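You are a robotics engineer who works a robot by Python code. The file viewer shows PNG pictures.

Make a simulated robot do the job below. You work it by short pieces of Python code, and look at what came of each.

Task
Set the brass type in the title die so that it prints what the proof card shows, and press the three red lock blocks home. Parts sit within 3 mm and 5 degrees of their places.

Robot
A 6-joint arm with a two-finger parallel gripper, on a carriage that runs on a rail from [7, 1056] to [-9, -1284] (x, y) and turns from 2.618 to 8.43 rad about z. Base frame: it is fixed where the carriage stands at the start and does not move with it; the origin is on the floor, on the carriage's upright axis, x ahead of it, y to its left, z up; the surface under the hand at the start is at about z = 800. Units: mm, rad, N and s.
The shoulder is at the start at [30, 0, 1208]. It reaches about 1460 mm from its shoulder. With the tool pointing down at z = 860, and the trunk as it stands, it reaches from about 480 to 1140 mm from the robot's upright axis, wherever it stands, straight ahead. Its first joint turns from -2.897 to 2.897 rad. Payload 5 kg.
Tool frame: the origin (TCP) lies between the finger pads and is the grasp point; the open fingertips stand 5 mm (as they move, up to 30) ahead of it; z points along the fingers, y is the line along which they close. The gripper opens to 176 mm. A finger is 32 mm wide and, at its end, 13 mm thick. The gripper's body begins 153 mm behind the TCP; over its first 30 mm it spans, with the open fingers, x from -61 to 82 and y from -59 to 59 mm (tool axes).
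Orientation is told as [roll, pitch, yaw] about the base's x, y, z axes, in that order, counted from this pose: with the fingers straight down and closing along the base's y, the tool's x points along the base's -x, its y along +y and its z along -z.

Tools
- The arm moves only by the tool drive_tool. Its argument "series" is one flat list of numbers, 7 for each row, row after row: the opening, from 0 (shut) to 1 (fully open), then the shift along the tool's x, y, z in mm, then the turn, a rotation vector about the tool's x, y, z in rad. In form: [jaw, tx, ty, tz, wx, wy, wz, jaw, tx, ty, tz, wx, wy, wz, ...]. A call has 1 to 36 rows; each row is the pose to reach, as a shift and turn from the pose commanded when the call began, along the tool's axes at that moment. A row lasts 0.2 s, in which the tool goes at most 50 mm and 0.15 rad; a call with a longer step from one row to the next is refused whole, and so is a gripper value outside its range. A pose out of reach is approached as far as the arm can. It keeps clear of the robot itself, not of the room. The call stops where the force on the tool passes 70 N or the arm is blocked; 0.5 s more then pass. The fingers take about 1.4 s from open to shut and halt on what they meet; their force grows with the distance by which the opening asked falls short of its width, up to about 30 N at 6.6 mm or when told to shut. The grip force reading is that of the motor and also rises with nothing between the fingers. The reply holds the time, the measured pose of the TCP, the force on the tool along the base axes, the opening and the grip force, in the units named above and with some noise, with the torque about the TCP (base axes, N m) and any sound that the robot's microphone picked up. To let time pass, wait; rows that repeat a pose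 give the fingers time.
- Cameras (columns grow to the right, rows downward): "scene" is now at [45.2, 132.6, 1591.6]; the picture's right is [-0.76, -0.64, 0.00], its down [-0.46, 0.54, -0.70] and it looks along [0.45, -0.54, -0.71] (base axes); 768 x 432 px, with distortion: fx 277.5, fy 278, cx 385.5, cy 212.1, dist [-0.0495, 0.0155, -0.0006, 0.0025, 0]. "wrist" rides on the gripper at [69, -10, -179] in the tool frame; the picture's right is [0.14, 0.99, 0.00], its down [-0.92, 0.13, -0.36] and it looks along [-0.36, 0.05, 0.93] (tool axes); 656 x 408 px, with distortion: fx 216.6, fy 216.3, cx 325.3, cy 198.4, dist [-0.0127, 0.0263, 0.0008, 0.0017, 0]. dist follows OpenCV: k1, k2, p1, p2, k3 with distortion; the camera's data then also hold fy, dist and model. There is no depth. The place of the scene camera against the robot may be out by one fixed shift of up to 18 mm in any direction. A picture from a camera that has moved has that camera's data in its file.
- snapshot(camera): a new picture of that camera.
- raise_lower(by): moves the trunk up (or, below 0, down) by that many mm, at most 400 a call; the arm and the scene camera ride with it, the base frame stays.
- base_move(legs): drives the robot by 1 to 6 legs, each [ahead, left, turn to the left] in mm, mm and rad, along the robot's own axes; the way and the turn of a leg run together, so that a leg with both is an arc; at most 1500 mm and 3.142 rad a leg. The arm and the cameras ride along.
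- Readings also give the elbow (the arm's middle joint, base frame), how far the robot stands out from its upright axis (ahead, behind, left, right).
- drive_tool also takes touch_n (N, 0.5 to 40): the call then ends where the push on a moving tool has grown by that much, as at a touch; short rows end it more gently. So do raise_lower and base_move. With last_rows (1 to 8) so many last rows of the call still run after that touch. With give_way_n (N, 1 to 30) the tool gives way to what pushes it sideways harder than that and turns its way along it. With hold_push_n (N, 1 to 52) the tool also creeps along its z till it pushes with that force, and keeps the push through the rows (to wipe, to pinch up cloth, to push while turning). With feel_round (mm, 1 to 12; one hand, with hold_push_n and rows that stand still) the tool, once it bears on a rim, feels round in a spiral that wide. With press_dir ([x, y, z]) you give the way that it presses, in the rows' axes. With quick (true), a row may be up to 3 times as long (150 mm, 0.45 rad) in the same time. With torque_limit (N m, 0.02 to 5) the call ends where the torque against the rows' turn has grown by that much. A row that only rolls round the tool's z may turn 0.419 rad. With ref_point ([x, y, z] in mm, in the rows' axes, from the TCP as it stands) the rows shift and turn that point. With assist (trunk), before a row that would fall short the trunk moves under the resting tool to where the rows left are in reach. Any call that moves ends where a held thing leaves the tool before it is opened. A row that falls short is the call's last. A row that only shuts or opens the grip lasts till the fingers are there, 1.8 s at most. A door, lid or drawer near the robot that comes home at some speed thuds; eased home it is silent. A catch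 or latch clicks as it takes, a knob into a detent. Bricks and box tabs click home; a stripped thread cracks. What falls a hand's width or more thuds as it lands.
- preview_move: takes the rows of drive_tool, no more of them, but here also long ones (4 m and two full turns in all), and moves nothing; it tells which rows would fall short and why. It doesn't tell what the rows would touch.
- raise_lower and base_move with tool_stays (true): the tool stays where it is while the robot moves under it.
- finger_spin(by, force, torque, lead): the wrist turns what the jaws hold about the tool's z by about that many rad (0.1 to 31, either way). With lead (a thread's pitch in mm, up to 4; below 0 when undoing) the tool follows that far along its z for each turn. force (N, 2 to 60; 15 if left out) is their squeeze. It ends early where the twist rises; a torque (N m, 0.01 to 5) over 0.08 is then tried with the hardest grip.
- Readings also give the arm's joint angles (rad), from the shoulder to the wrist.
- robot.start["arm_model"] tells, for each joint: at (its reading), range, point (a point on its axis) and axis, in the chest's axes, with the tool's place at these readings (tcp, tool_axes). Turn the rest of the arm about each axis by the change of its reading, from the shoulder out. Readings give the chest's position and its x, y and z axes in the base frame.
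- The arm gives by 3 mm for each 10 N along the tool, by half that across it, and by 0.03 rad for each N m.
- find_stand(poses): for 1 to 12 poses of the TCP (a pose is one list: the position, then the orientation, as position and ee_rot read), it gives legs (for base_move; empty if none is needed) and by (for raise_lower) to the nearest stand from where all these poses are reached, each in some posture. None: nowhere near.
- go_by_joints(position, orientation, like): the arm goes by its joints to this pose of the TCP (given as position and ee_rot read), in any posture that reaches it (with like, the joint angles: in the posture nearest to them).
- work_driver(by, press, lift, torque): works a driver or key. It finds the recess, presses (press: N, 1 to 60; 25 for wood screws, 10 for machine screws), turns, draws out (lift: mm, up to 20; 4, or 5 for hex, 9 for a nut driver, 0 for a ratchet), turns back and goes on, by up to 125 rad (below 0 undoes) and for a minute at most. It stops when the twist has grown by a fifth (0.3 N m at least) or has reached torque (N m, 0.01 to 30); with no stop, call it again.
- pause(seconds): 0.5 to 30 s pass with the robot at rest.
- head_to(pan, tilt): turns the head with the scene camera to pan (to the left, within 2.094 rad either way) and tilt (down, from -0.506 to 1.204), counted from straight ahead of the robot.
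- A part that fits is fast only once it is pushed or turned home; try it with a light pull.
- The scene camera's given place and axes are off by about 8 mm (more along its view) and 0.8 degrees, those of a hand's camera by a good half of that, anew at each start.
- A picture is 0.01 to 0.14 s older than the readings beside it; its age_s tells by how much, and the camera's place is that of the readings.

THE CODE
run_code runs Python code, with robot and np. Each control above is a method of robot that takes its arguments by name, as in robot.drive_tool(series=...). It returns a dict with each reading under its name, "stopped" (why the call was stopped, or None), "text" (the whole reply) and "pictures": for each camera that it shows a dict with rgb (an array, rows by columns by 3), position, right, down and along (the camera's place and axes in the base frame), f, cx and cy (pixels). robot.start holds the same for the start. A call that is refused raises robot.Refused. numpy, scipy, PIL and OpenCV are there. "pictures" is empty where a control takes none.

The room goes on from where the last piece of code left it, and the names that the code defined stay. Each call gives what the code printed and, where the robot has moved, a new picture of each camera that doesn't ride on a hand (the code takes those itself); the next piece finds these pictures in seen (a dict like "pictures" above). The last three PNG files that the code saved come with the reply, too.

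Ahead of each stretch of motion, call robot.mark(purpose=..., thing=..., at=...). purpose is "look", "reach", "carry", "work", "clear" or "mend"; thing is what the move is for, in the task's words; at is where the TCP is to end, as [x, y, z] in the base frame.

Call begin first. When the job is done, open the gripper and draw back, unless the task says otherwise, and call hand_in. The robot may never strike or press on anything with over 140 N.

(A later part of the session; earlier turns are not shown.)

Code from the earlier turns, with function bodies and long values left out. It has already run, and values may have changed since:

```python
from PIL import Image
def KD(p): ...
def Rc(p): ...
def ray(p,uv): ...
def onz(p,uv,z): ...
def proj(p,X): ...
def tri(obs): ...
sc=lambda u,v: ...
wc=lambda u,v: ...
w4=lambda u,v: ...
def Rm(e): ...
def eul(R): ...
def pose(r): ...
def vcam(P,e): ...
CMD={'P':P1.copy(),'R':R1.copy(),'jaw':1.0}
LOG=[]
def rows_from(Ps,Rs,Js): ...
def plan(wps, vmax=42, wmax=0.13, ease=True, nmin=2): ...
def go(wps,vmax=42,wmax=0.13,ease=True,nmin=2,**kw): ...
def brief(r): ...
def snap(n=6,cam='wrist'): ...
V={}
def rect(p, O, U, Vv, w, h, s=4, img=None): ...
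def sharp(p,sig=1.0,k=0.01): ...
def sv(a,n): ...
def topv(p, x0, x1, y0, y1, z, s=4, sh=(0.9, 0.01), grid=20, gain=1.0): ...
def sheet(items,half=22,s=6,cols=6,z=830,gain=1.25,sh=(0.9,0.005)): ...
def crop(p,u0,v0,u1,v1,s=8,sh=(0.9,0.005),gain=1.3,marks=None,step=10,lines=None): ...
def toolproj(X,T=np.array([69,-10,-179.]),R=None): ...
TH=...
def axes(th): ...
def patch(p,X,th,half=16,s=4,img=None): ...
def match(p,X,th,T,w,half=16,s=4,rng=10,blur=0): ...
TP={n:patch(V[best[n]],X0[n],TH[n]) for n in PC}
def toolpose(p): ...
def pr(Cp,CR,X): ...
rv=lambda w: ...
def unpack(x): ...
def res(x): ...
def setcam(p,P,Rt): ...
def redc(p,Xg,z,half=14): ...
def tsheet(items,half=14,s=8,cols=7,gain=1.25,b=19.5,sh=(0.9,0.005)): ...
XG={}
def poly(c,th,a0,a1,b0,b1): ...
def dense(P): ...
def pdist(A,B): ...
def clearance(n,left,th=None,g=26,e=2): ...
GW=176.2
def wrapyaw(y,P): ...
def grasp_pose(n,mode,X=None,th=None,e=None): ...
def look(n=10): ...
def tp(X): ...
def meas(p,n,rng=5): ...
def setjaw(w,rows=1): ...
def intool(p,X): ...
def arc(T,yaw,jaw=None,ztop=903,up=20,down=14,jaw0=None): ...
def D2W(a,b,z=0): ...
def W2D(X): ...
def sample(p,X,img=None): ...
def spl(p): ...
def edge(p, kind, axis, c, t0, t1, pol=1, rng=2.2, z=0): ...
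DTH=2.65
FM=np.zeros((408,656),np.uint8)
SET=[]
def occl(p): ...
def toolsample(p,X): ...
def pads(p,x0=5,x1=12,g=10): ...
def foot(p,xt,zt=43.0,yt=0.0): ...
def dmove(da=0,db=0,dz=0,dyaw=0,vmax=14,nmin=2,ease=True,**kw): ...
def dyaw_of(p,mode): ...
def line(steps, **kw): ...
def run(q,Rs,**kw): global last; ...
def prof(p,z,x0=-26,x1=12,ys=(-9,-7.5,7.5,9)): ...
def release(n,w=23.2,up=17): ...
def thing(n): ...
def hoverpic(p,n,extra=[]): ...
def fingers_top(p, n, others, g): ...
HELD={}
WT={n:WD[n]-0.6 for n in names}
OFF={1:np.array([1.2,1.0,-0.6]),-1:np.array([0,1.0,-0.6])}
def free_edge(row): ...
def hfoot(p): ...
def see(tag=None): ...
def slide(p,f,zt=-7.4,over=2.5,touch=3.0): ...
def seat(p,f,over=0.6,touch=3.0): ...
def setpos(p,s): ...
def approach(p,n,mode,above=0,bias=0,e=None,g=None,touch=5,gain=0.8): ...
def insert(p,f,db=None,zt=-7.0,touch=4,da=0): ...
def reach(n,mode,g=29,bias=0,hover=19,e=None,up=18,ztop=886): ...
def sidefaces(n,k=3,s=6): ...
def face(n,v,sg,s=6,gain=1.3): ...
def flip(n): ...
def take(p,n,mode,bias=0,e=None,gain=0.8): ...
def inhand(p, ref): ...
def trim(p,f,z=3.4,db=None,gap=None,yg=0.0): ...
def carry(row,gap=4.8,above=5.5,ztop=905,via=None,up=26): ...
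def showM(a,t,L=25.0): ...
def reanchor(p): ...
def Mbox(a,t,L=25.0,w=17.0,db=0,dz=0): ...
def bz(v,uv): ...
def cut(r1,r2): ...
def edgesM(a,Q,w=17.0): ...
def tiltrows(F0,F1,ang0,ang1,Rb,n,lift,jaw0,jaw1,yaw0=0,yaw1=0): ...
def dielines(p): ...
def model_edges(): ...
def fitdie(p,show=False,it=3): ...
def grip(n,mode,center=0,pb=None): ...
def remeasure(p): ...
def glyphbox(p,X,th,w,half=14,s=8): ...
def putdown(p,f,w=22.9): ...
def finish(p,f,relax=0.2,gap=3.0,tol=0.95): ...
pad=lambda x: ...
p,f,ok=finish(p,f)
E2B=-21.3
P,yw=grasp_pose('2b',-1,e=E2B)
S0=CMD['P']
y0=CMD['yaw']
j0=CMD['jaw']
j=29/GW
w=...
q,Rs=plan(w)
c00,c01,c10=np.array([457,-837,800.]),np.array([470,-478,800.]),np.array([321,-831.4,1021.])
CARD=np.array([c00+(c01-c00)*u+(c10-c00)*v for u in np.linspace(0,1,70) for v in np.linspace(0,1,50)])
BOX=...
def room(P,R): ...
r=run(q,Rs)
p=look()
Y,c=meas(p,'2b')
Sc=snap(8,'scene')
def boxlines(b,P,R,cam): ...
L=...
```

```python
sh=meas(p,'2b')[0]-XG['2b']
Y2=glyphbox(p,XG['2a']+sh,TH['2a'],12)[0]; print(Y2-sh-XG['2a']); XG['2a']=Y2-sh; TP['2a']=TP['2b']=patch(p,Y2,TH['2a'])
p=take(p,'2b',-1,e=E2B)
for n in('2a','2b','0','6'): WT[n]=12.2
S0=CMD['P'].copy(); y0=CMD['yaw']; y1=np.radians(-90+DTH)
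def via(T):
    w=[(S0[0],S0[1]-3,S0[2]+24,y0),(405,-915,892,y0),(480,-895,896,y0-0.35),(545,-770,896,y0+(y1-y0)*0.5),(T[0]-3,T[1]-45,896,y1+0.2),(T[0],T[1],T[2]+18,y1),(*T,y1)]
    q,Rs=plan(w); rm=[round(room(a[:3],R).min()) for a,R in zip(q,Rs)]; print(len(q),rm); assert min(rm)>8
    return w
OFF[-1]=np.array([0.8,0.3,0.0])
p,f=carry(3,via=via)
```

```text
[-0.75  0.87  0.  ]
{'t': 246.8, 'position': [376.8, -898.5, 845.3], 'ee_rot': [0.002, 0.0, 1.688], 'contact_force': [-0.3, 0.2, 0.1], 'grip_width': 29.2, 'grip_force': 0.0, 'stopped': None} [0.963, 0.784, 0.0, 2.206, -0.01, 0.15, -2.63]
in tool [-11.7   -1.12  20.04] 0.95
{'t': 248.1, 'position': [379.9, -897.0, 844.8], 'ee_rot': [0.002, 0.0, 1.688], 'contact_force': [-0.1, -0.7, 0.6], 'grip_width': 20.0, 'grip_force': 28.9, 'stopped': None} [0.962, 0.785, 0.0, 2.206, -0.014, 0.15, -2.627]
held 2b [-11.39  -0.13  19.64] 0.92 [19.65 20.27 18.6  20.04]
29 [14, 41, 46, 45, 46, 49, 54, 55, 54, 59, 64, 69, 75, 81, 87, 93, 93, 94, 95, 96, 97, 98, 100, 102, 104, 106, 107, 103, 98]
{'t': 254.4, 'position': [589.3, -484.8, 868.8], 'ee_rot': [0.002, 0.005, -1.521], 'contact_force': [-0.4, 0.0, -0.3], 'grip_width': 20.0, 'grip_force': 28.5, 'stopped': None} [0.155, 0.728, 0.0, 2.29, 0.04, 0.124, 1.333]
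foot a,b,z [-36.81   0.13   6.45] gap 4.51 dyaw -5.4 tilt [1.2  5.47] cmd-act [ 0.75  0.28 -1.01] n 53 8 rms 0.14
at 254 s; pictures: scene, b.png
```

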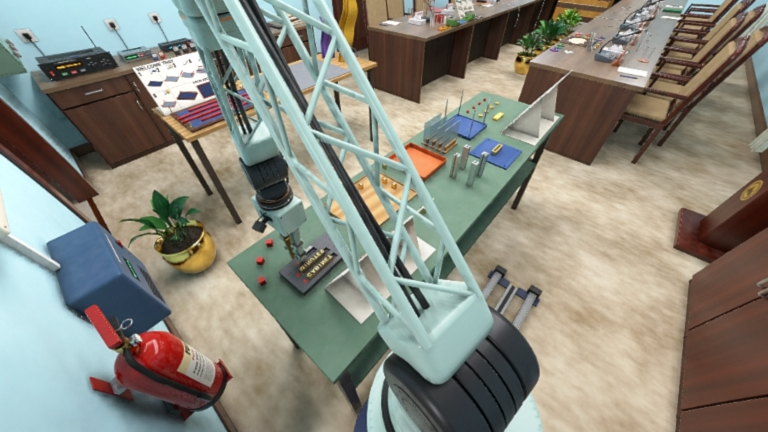

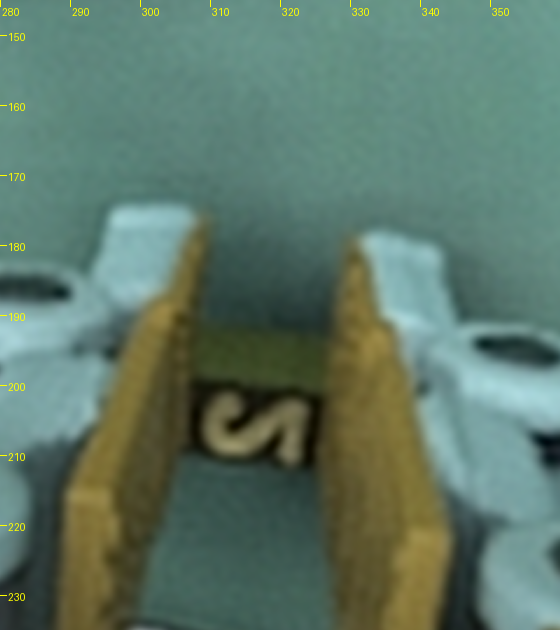

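```python
HELD['z']=20.0; remeasure(p); f=hfoot(p); f[1]-=72
p,f,ok=finish(p,f); print(ok)
```

```text
in hand [-10.85  -0.17  20.  ] 0.96
STOPPED stopped in row 5: the force on the tool changed by as much as was asked; the commanded pose now lies on the row's line, as far along as the tool got
force [-0.2, -0.4, 0.7]
foot a,b,z [-35.75   0.17  -5.49] gap 3.45 dyaw 2.7 tilt [-1.31  5.7 ] cmd-act [ 0.97 -0.07 -0.91] n 55 8 rms 0.12
False
at 256 s; pictures: scene
```

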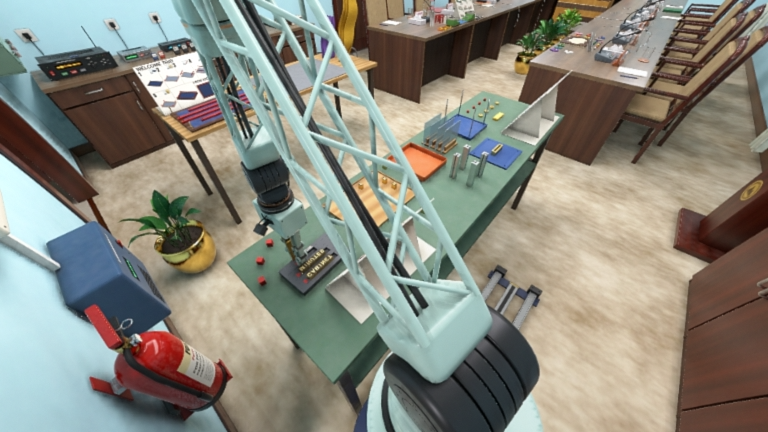

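```python
print(LOG[-1][:260]); print(inhand(p,V['g2b']),inhand(V['p2b'],V['g2b']),inhand(p,V['p2b']))
sv(np.hstack([crop(V['g2b'],290,170,345,225,9,gain=1.8),crop(V['p2b'],290,170,345,225,9,gain=1.8),crop(p,290,170,345,225,9,gain=1.8)]),'a.png')
sv(crop(p,235,100,415,300,5,gain=1.6),'b.png')
```

```text
t: 256.1
position: [589.7, -484.9, 857.0]
ee_rot: [0.0, 0.005, -1.527]
contact_force: [-0.2, -0.4, 0.7]
moment: [-0.02, 0.05, 0.02]
grip_width: 20.0
grip_force: 28.3
joint angles: [0.155, 0.747, 0.0, 2.288, 0.045, 0.106, 1.337]
elbow: [497.0, -473.2, 1652.8]
j
(np.float64(0.0), np.float64(-0.75), 0.96) (np.float64(0.0), np.float64(-0.75), 0.95) (np.float64(0.0), np.float64(0.0), 1.0)
at 256 s; pictures: a.png, b.png
```

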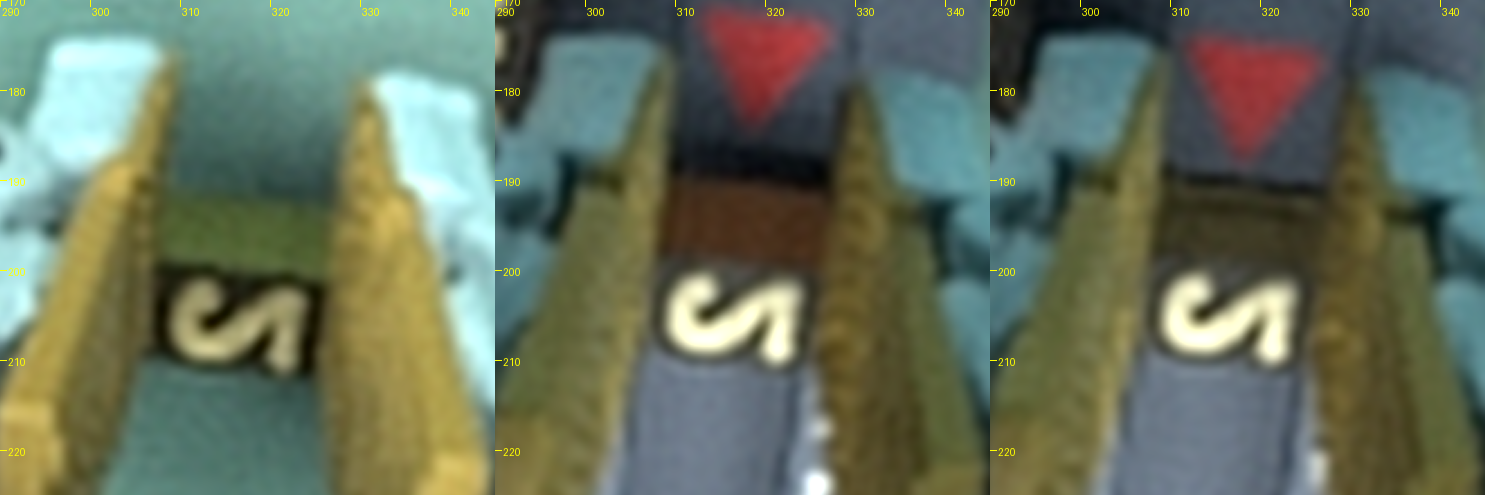

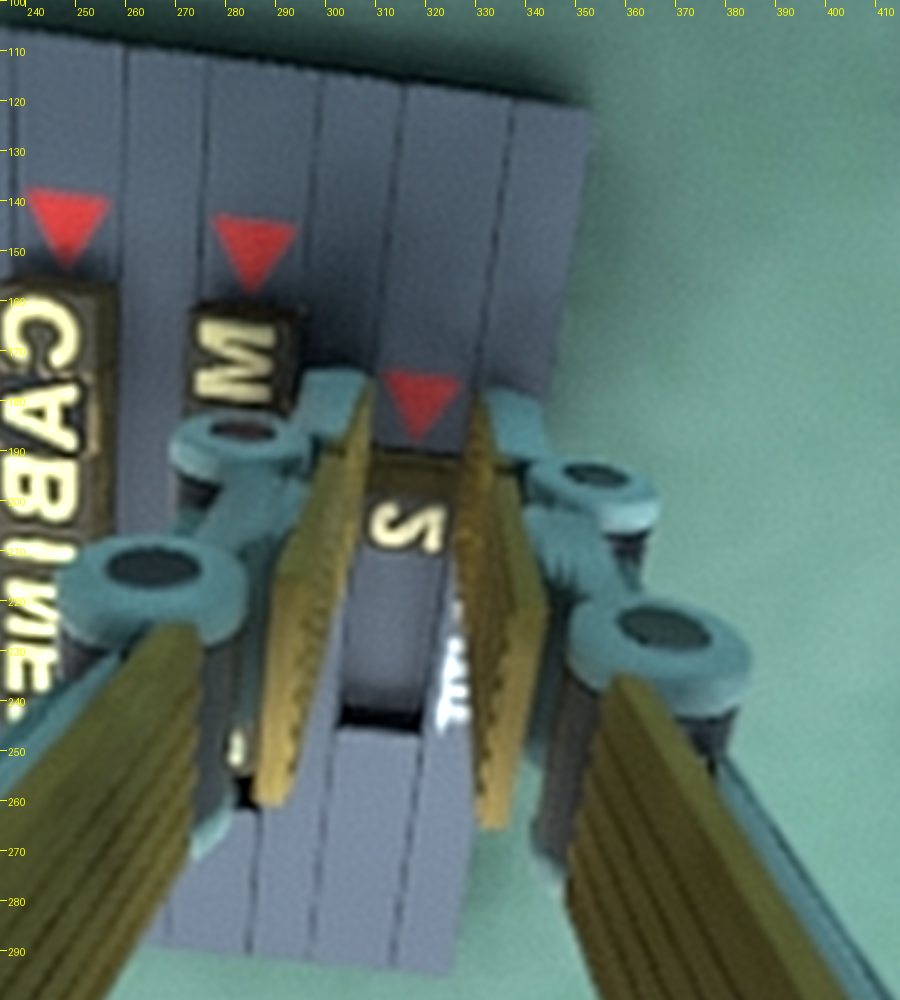

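```python
HELD['z']=22.8; remeasure(p); f=hfoot(p); f[1]-=72; print(f)
gap=HELD['edge']-f[0]-WT['2b']/2
st=[(0.6,0,0.8),(gap-0.8,0,0.8)]+[(gap-0.8+0.8*k,0,0.8) for k in range(1,6)]
r=line(st,touch_n=3); print(r['contact_force']); p,f=see()
sv(crop(p,275,145,365,245,7),'a.png')
```

```text
in hand [-12.06  -0.14  22.79] 0.96
[-36.95   0.17  -8.3 ]
STOPPED stopped in row 5: the force on the tool changed by as much as was asked; the commanded pose now lies on the row's line, as far along as the tool got
[-0.7, -0.9, -0.6]
foot a,b,z [-32.75   0.23  -7.55] gap 0.45 dyaw 1.9 tilt [-1.09  0.5 ] cmd-act [ 1.44 -0.12 -0.8 ] n 53 7 rms 0.13
at 258 s; pictures: scene, a.png
```

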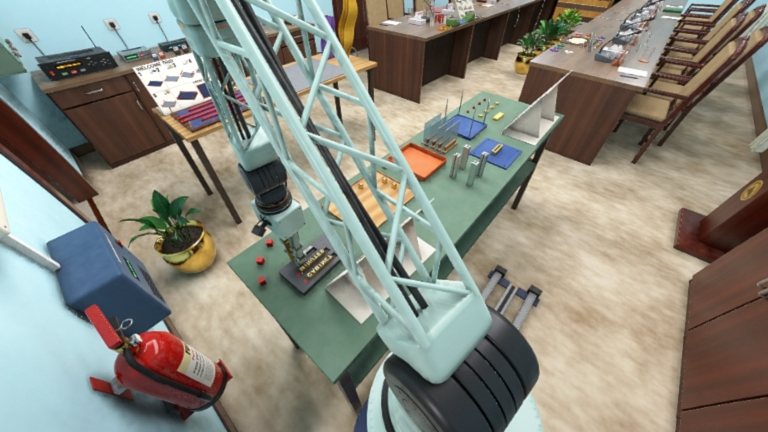

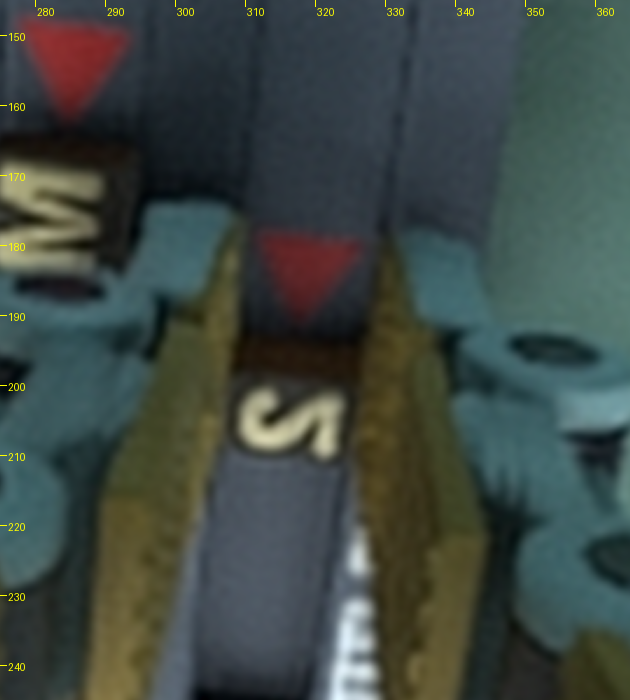

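```python
p=putdown(p,f)
DEPTH=12.3
ROFF=np.array([2.0,0.0,0.0])
p=reach('0',1,e=2.1,hover=20); hoverpic(p,'0',['R'])
```

```text
STOPPED stopped in row 2: the force on the tool changed by as much as was asked; the commanded pose now lies on the row's line, as far along as the tool got
force [0.0, -0.2, 0.9]
open 23.4 [-0.5, -0.4, -0.1]
set 2b a -31.96 b 0.08 c 0.94 tips [-20.55  72.15   8.84]
{'t': 263.8, 'position': [722.7, -1058.9, 862.3], 'ee_rot': [0.0, -0.002, -1.71], 'contact_force': [-0.7, -1.0, 0.4], 'grip_width': 29.3, 'grip_force': 0.1, 'stopped': None} [0.764, 1.052, 0.0, 1.29, -0.003, 0.798, 0.958]
seen 0 [ 0.94 -0.66] 0.94 in tool [-11.09   1.5   37.66] yaw err -0.03 cmd-act [3.61 0.51 0.07]
at 264 s; pictures: scene, b.png, a.png
```

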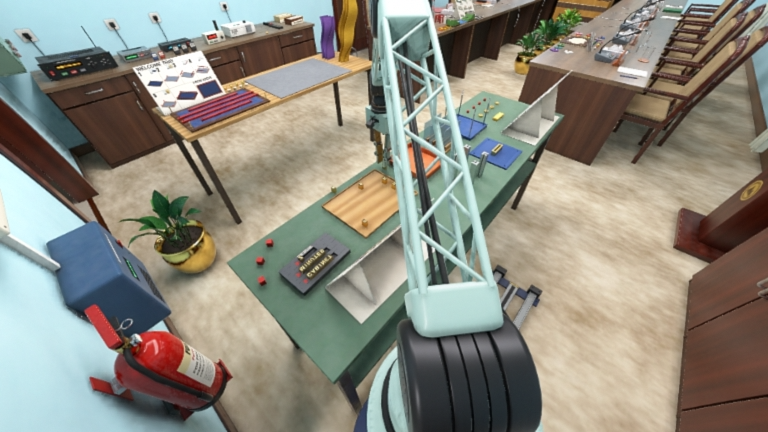

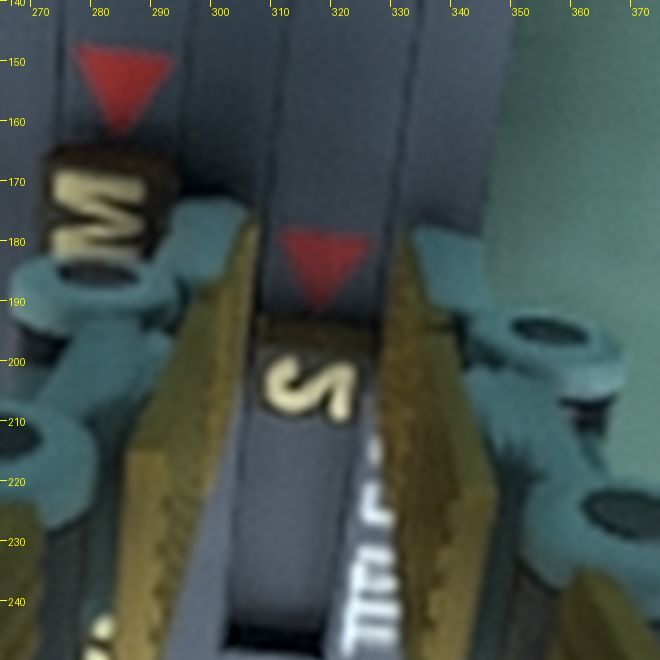

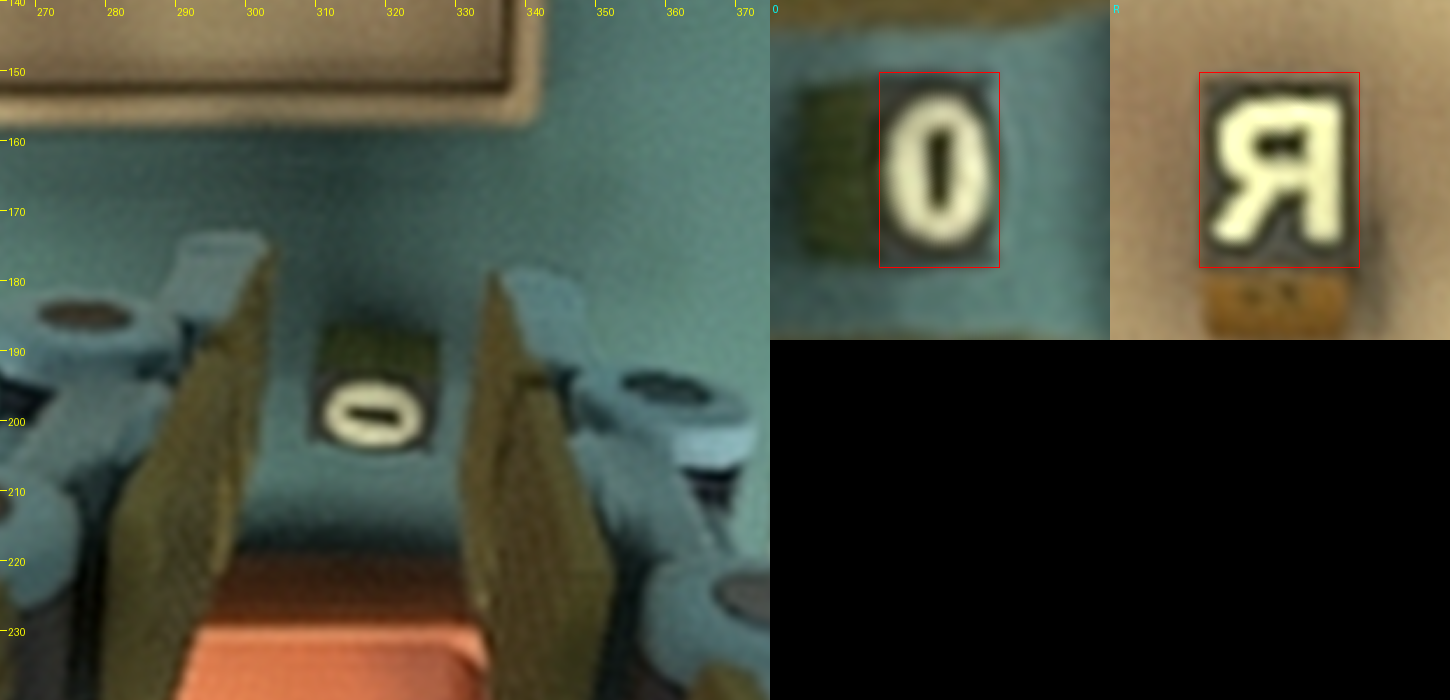

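```python
p=take(p,'0',1,e=2.1)
OFF[1]=np.array([0.0,0.0,0.0])
p,f=carry(3,ztop=893,up=24,above=6.5)
print('slip px',inhand(p,V['g0'])); remeasure(p); f=hfoot(p); f[1]-=72
```

```text
{'t': 265.3, 'position': [723.6, -1060.1, 841.1], 'ee_rot': [0.0, -0.001, -1.71], 'contact_force': [0.2, 0.5, 0.1], 'grip_width': 29.3, 'grip_force': 0.1, 'stopped': None} [0.763, 1.075, 0.0, 1.286, -0.003, 0.78, 0.96]
in tool [-11.12   0.12  16.73] 0.94
{'t': 266.2, 'position': [723.6, -1060.0, 841.1], 'ee_rot': [0.0, -0.001, -1.71], 'contact_force': [-0.7, 0.2, 0.6], 'grip_width': 19.8, 'grip_force': 29.5, 'stopped': None} [0.763, 1.075, 0.0, 1.285, -0.003, 0.78, 0.96]
held 0 [-11.16  -0.06  16.83] 0.93 [16.72 16.57 17.3  16.73]
{'t': 272.5, 'position': [591.3, -520.1, 868.1], 'ee_rot': [-0.001, 0.002, 1.614], 'contact_force': [-0.4, 1.2, -0.4], 'grip_width': 19.8, 'grip_force': 29.8, 'stopped': None} [0.213, 0.733, 0.0, 2.274, -0.003, 0.134, -1.812]
foot a,b,z [-49.72  -0.4    7.79] gap 5.16 dyaw 3.6 tilt [-0.53  1.46] cmd-act [ 0.3   0.46 -1.31] n 66 17 rms 0.10
slip px (np.float64(0.0), np.float64(-0.25), 0.94)
in hand [-10.94  -0.05  16.83] 0.96
at 272 s; pictures: scene, b.png
```

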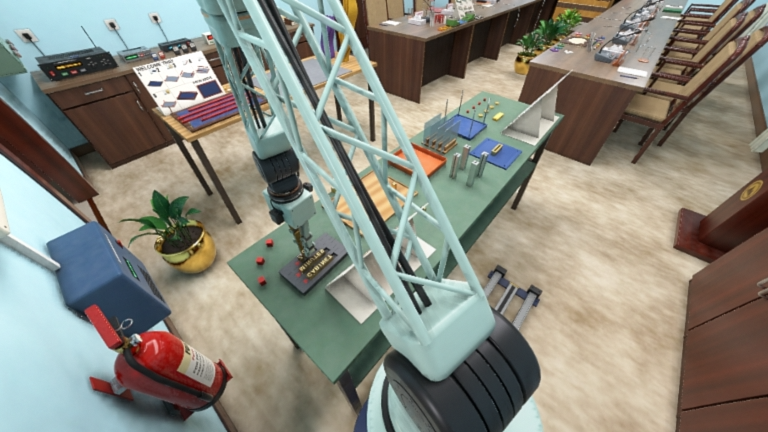

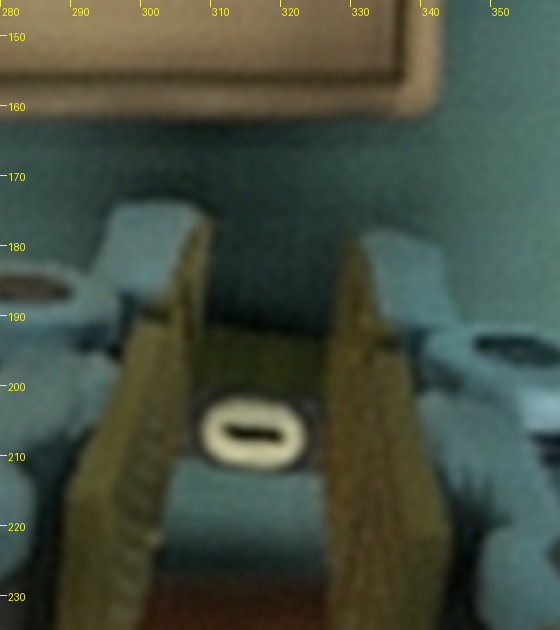

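```python
HELD['z']=17.1
p,f,ok=finish(p,f); print(ok)
```

```text
db 0.20 [0.9, 0.0, 0.7] [0.209, 0.742, 0.0, 2.276, -0.009, 0.122, -1.805]
foot a,b,z [-47.68  -0.36   2.34] gap 3.12 dyaw 4.2 tilt [-0.19  1.1 ] cmd-act [ 0.44  0.62 -0.41] n 68 18 rms 0.11
force [-0.1, -0.3, -1.1]
foot a,b,z [-48.45   0.25  -7.32] gap 3.89 dyaw 4.0 tilt [ 1.71 -0.15] cmd-act [ 1.39  0.22 -0.08] n 69 19 rms 0.10
STOPPED stopped in row 5: the force on the tool changed by as much as was asked; the commanded pose now lies on the row's line, as far along as the tool got
force [-1.0, -1.7, -0.6]
foot a,b,z [-45.15  -0.24  -7.67] gap 0.60 dyaw 3.8 tilt [1.51 1.41] cmd-act [2.13 0.71 0.18] n 70 19 rms 0.10
True
at 276 s; pictures: scene, a.png
```

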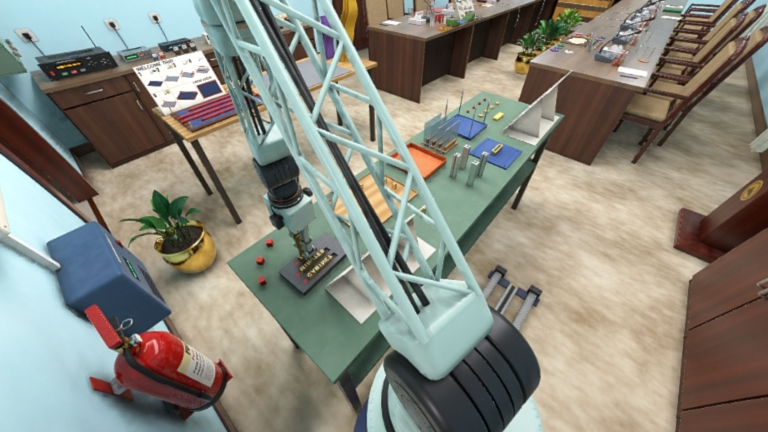

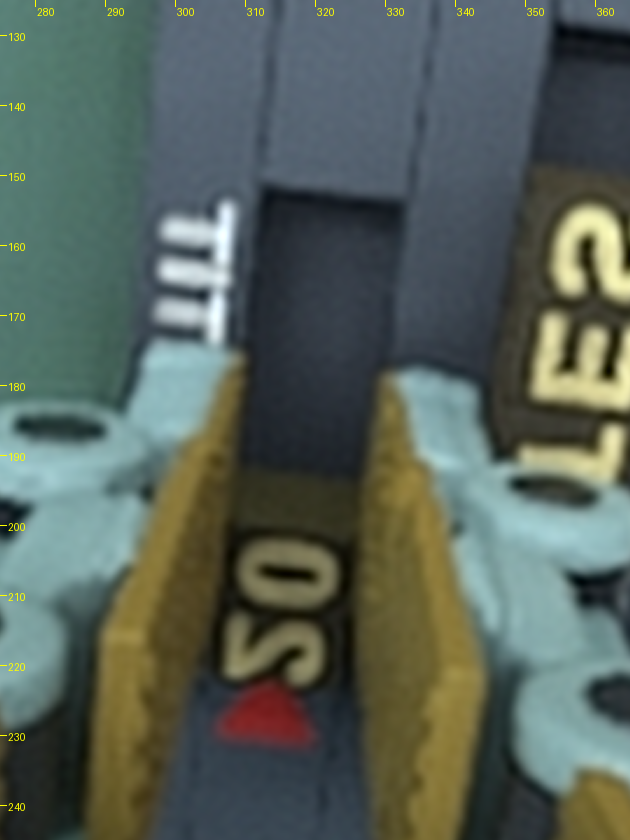

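```python
p=putdown(p,f); print([ (s['n'],np.round(setpos(p,s),2)) for s in SET if s['row']==3])
P,yw=grasp_pose('2a',-1,e=2.2); print(P,np.degrees(yw))
S0=CMD['P']; y0=CMD['yaw']; j0=CMD['jaw']; j=29/GW; H=P+[0.5,1.0,20]
w=[(S0[0],S0[1],S0[2]+19,y0,j0),(S0[0]-10,S0[1]-50,886,y0,j0),(515,-800,886,yw,j),(448,-912,886,yw,j),(H[0],H[1],H[2]+8,yw,j),(*H,yw,j)]
q,Rs=plan(w); rm=[round(room(a[:3],R).min()) for a,R in zip(q,Rs)]; print(rm); assert min(rm)>25
robot.mark(purpose="reach",thing="brass type 2",at=list(map(float,P)))
r=run(q,Rs); brief(r)
p=look(); V['h2a']=p; Y,c=meas(p,'2a'); print((Y-XG['2a'])[:2],c,intool(p,Y)); hoverpic(p,'2a')
```

```text
STOPPED stopped in row 2: the force on the tool changed by as much as was asked; the commanded pose now lies on the row's line, as far along as the tool got
force [-0.3, 0.3, -0.5]
open 23.1 [0.4, -0.4, -0.1]
set 0 a -45.04 b -0.15 c 0.95 tips [-56.16  71.71   2.86]
[('2b', array([-32.41,   0.22,   0.96])), ('0', array([-45.04,  -0.15,   0.95]))]
[ 422.02 -940.63  842.23] 86.0
[100, 101, 96, 89, 83, 75, 66, 56, 44, 30, 31, 48, 59, 53]
{'t': 281.1, 'position': [421.8, -939.6, 862.2], 'ee_rot': [-0.003, 0.003, 1.496], 'contact_force': [0.4, 0.5, 0.1], 'grip_width': 28.5, 'grip_force': 0.0, 'stopped': None} [0.948, 0.785, 0.0, 2.077, 0.005, 0.276, -2.44]
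[ 1.04 -1.17] 0.9807731 [13.99 -1.95 37.77]
at 281 s; pictures: scene, b.png, a.png
```

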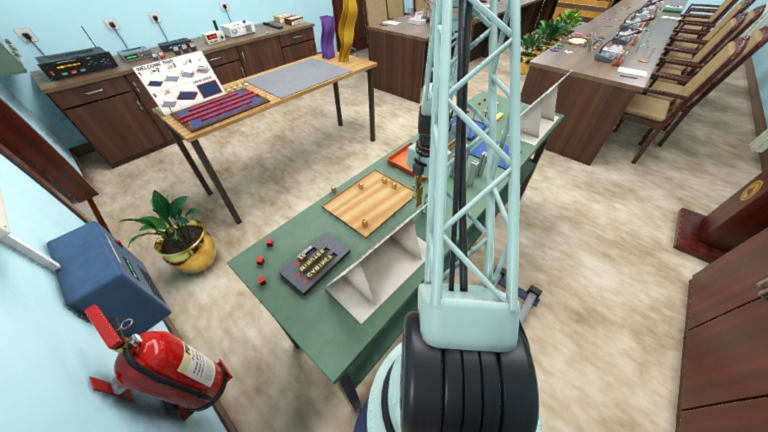

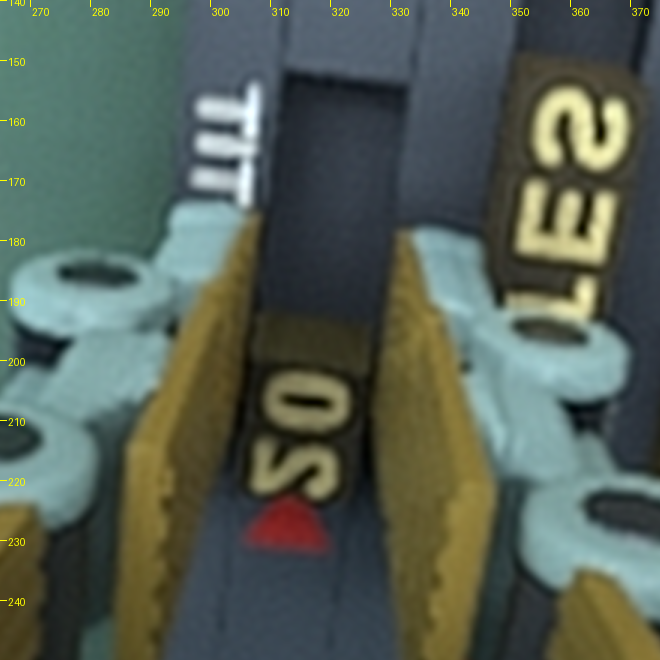

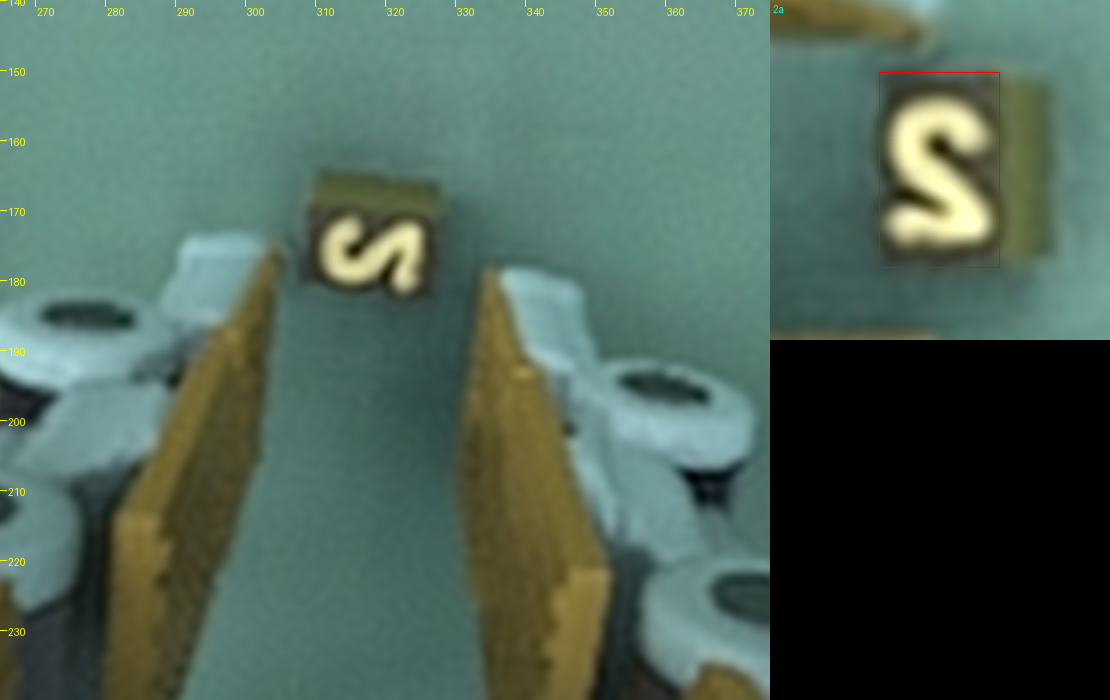

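```python
p=take(p,'2a',-1,e=2.1)
for n in('2a','2b','0','6'): WT[n]=12.4
for s in SET:
    if s['row']==3: s['w']=12.4
S0=CMD['P'].copy(); y0=CMD['yaw']; y1=np.radians(-90+DTH)
def via(T):
    w=[(S0[0],S0[1],S0[2]+24,y0),(455,-918,892,y0-0.2),(540,-790,894,y0+(y1-y0)*0.45),(T[0]-3,T[1]-45,894,y1+0.25),(T[0],T[1],T[2]+18,y1),(*T,y1)]
    q,Rs=plan(w); rm=[round(room(a[:3],R).min()) for a,R in zip(q,Rs)]; print(len(q),rm); assert min(rm)>20
    return w
p,f=carry(3,via=via,above=6.5)
print('slip px',inhand(p,V['g2a'])); remeasure(p); f=hfoot(p); f[1]-=72
```

```text
{'t': 282.4, 'position': [422.3, -940.3, 843.3], 'ee_rot': [-0.001, 0.005, 1.496], 'contact_force': [0.2, 0.0, -1.1], 'grip_width': 28.5, 'grip_force': 0.2, 'stopped': None} [0.944, 0.817, 0.0, 2.072, -0.005, 0.25, -2.426]
in tool [13.03  0.33 18.77] 0.97
{'t': 283.4, 'position': [422.1, -940.2, 843.4], 'ee_rot': [-0.001, 0.005, 1.496], 'contact_force': [0.5, 0.7, 0.4], 'grip_width': 20.1, 'grip_force': 29.5, 'stopped': None} [0.944, 0.817, 0.0, 2.072, -0.005, 0.25, -2.426]
held 2a [13.42  0.02 18.47] 0.95 [18.96 18.87 17.3  18.77]
26 [55, 51, 47, 44, 45, 46, 45, 51, 59, 67, 75, 83, 91, 92, 94, 95, 97, 99, 101, 103, 105, 107, 109, 110, 106, 101]
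{'t': 289.2, 'position': [592.7, -535.0, 866.9], 'ee_rot': [0.001, 0.003, -1.526], 'contact_force': [0.8, 0.1, -0.4], 'grip_width': 20.1, 'grip_force': 29.6, 'stopped': None} [0.241, 0.735, 0.0, 2.264, 0.03, 0.143, 1.265]
foot a,b,z [-62.77   0.31   5.67] gap 5.28 dyaw 0.4 tilt [-0.68  4.66] cmd-act [ 1.48 -0.03  0.89] n 57 11 rms 0.15
slip px (np.float64(0.0), np.float64(0.25), 0.96)
in hand [13.15  0.03 18.47] 0.96
at 289 s; pictures: scene, b.png
```

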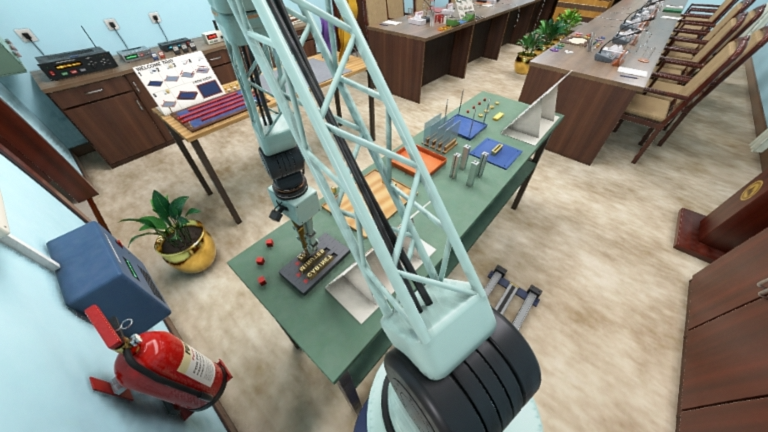

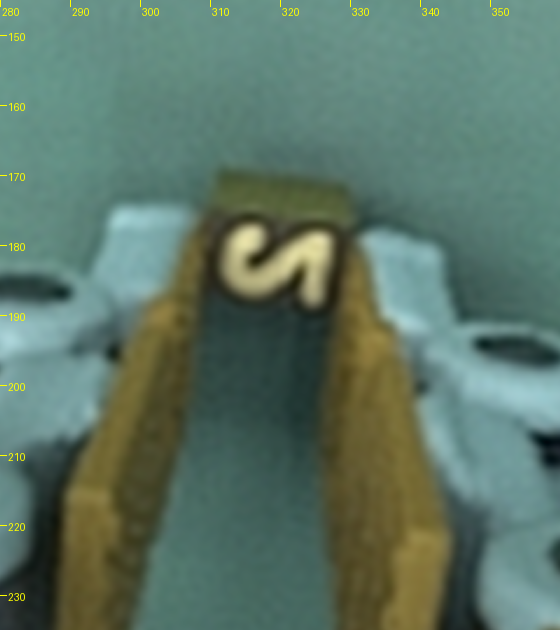

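```python
f[1]=min(f[1],0.299)
p,f,ok=finish(p,f); print(ok)
```

```text
force [-0.9, -0.5, -1.0]
foot a,b,z [-60.41   0.14  -6.79] gap 2.91 dyaw -1.0 tilt [ 0.81 -2.04] cmd-act [ 1.1  -0.06  0.6 ] n 59 11 rms 0.13
STOPPED stopped in row 5: the force on the tool changed by as much as was asked; the commanded pose now lies on the row's line, as far along as the tool got
force [-0.2, -1.3, -0.7]
foot a,b,z [-56.68   0.13  -7.09] gap -0.82 dyaw -0.8 tilt [-0.82 -2.48] cmd-act [ 1.18 -0.12  0.28] n 59 12 rms 0.14
True
at 292 s; pictures: scene, a.png
```

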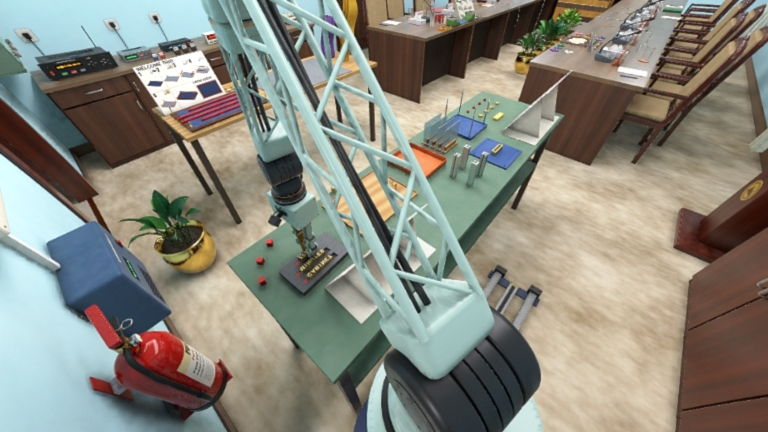

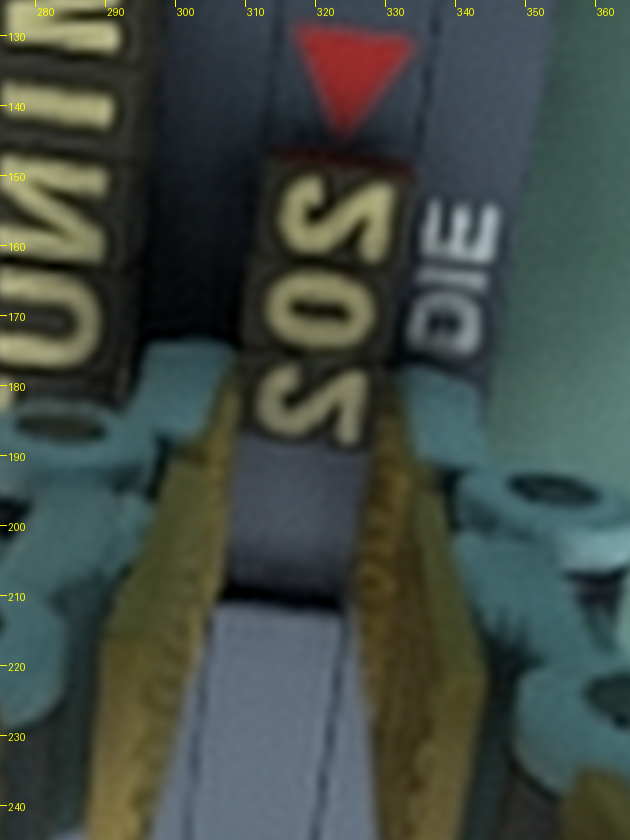

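```python
p=putdown(p,f); print([ (s['n'],np.round(setpos(p,s),2)) for s in SET if s['row']==3])
ROFF=np.array([1.5,0.5,0.0])
p=reach('6',-1,e=2.1,hover=20,up=19); hoverpic(p,'6',['5'])
```

```text
force [0.3, 0.3, 0.0]
open 22.8 [-0.8, 0.0, 0.0]
set 2a a -56.96 b 0.16 c 0.96 tips [-69.92  72.12   3.95]
[('2b', array([-32.25,   0.17,   0.95])), ('0', array([-44.68,   0.02,   0.97])), ('2a', array([-57.04,   0.12,   0.95]))]
{'t': 296.2, 'position': [780.9, -819.2, 862.5], 'ee_rot': [-0.002, 0.003, -1.466], 'contact_force': [0.6, -0.3, 0.1], 'grip_width': 27.9, 'grip_force': 0.1, 'stopped': None} [0.513, 0.944, 0.0, 1.58, 0.0, 0.623, 0.962]
seen 6 [1.12 1.24] 0.94 in tool [12.94  1.74 35.68] yaw err 0.05 cmd-act [2.99 1.73 2.02]
at 296 s; pictures: scene, b.png, a.png
```

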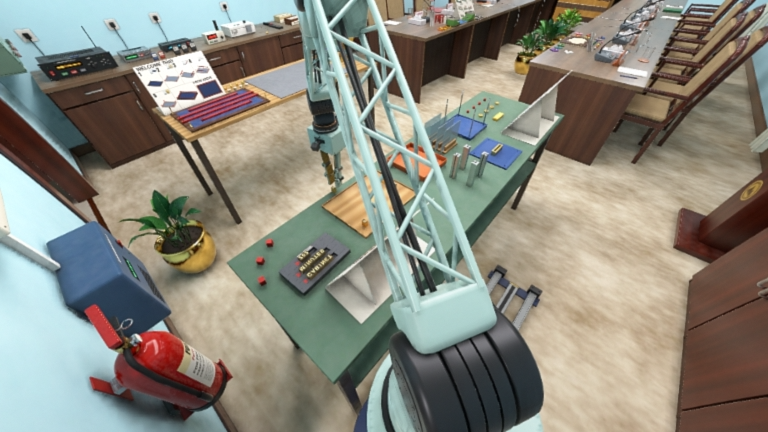

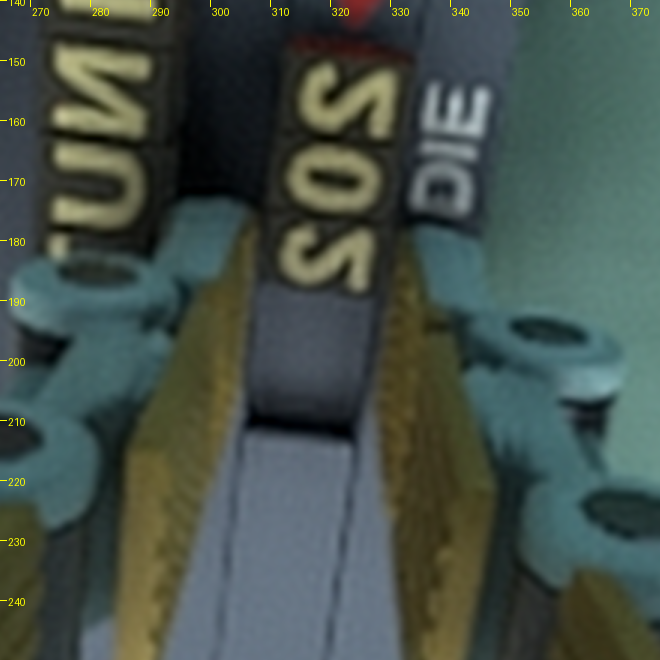

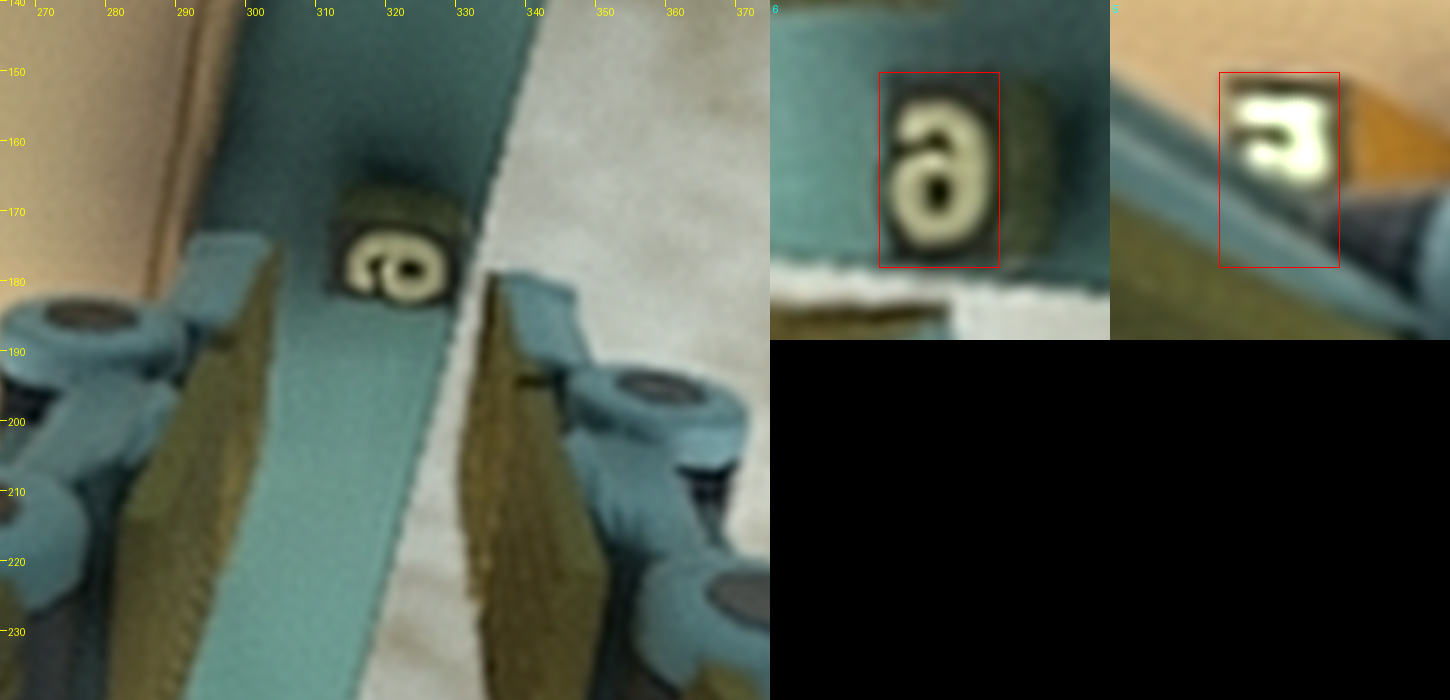

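```python
p=take(p,'6',-1,e=2.0,gain=0.85)
p,f=carry(3,ztop=890,up=24,above=6.2)
print('slip px',inhand(p,V['g6'])); remeasure(p); f=hfoot(p); f[1]-=72
```

```text
{'t': 297.7, 'position': [781.8, -816.4, 841.1], 'ee_rot': [0.0, 0.001, -1.467], 'contact_force': [0.0, -0.2, -0.7], 'grip_width': 27.9, 'grip_force': 0.0, 'stopped': None} [0.51, 0.969, 0.0, 1.58, -0.002, 0.597, 0.967]
in tool [10.95 -0.84 15.84] 0.96
{'t': 298.4, 'position': [781.3, -816.0, 840.9], 'ee_rot': [-0.001, 0.0, -1.467], 'contact_force': [-0.3, 0.0, 0.2], 'grip_width': 19.8, 'grip_force': 29.9, 'stopped': None} [0.51, 0.969, 0.0, 1.581, -0.002, 0.595, 0.967]
held 6 [ 9.99  0.03 16.29] 0.91 [15.64 16.37 17.3  15.85]
{'t': 301.0, 'position': [592.7, -541.0, 865.0], 'ee_rot': [-0.004, 0.002, -1.522], 'contact_force': [0.9, -1.0, -0.3], 'grip_width': 19.8, 'grip_force': 29.2, 'stopped': None} [0.25, 0.738, 0.0, 2.258, 0.0, 0.148, 1.283]
foot a,b,z [-72.56  -0.82   6.55] gap 3.35 dyaw -2.5 tilt [-5.45  1.29] cmd-act [-0.6   0.88 -0.34] n 56 10 rms 0.14
slip px (np.float64(0.125), np.float64(0.0), 0.99)
in hand [ 9.8   0.08 16.29] 0.97
at 301 s; pictures: scene, b.png
```

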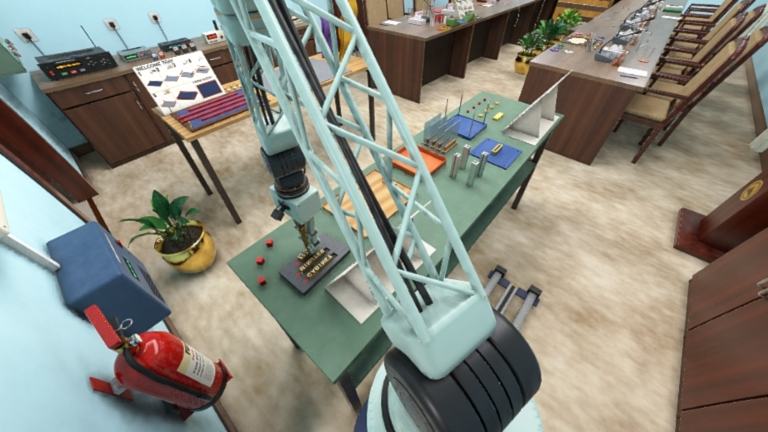

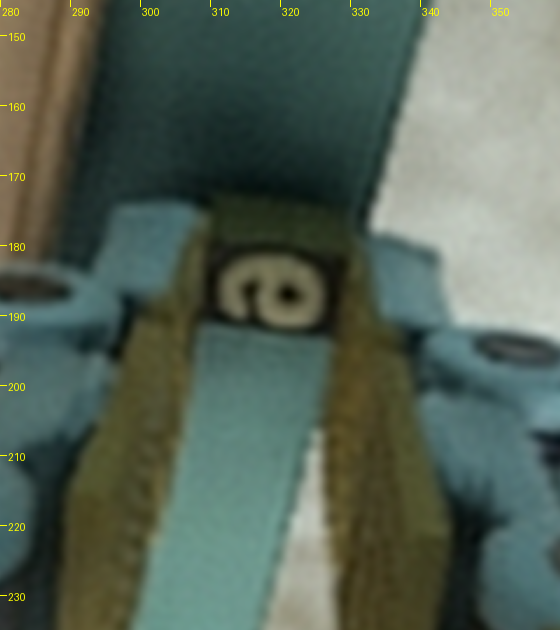

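```python
p,f,ok=finish(p,f,relax=0.3); print(ok)
LP={'L1':(742,-466),'L2':(700,-403),'L3':(629,-364)}
for n,(x,y) in LP.items():
    c=[]
    for v,pp in V.items():
        X=np.array([x,y,820.]); d=pp['position']-X; L=np.linalg.norm(d); uv=proj(pp,X)[0]
        if (-d)@pp['along']>0.5*L and 22<uv[0]<634 and 22<uv[1]<350 and not FM[int(uv[1]),int(uv[0])]:
            c.append((round(1e5*(d[2]/L)/L**2/((-d/L)@pp['along'])**3,2),v,(d[:2]/d[2]).round(2).tolist()))
    print(n,sorted(c,reverse=True)[:9])
```

```text
db 0.52 [0.7, -0.4, -0.9] [0.25, 0.744, 0.0, 2.26, -0.003, 0.14, 1.286]
foot a,b,z [-72.82  -0.63   3.14] gap 3.61 dyaw -3.1 tilt [-3.44  1.61] cmd-act [0.02 1.28 0.02] n 57 10 rms 0.14
force [0.1, -0.4, -0.9]
foot a,b,z [-71.86   0.09  -6.74] gap 2.64 dyaw -3.8 tilt [-2.76 -0.27] cmd-act [-0.42  1.1  -0.26] n 58 11 rms 0.11
STOPPED stopped in row 4: the force on the tool changed by as much as was asked; the commanded pose now lies on the row's line, as far along as the tool got
force [-1.2, -2.5, 0.1]
foot a,b,z [-69.41   0.08  -7.14] gap 0.20 dyaw -3.3 tilt [-3.61 -0.95] cmd-act [ 0.77  1.07 -0.53] n 59 11 rms 0.14
True
L1 [(np.float64(2.67), 'rTa', [-1.07, -0.15]), (np.float64(2.47), 'rEa', [-1.08, -0.07]), (np.float64(2.36), 'pTa', [-1.01, -0.15]), (np.float64(2.34), 'r2a', [-0.75, 0.04]), (np.float64(2.32), 'rTb', [-0.92, 0.0]), (np.float64(2.28), 'drop', [-0.49, 0.01]), (np.float64(2.26), 'pEa', [-1.02, -0.09]), (np.float64(2.26), 'pC6', [-1.04, -0.41]), (np.float64(2.25), 'rC', [-1.04, -0.41])]
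L2 [(np.float64(3.97), 'rTa', [-0.87, -0.45]), (np.float64(3.77), 'hM', [0.09, -0.84]), (np.float64(3.64), 'rEa', [-0.88, -0.38]), (np.float64(3.44), 'r2a', [-0.54, -0.26]), (np.float64(3.41), 'pTa', [-0.82, -0.43]), (np.float64(3.4), 'rTb', [-0.72, -0.3]), (np.float64(3.25), 'pEa', [-0.83, -0.38]), (np.float64(3.22), 'p6', [-0.51, -0.31]), (np.float64(3.12), 'rU', [-0.72, -0.23])]
L3 [(np.float64(3.89), 'rB', [-0.55, -0.37]), (np.float64(3.68), 'rIb', [-0.38, -0.3]), (np.float64(3.54), 'pB', [-0.53, -0.38]), (np.float64(3.3), 'rM', [-0.39, -0.21]), (np.float64(3.3), 'r2b', [-0.21, -0.21]), (np.float64(3.25), 'pIb', [-0.36, -0.3]), (np.float64(2.99), 'p2b', [-0.2, -0.23]), (np.float64(2.9), 'pM', [-0.36, -0.22]), (np.float64(2.89), 'hM', [0.41, -1.02])]
at 304 s; pictures: scene, a.png
```

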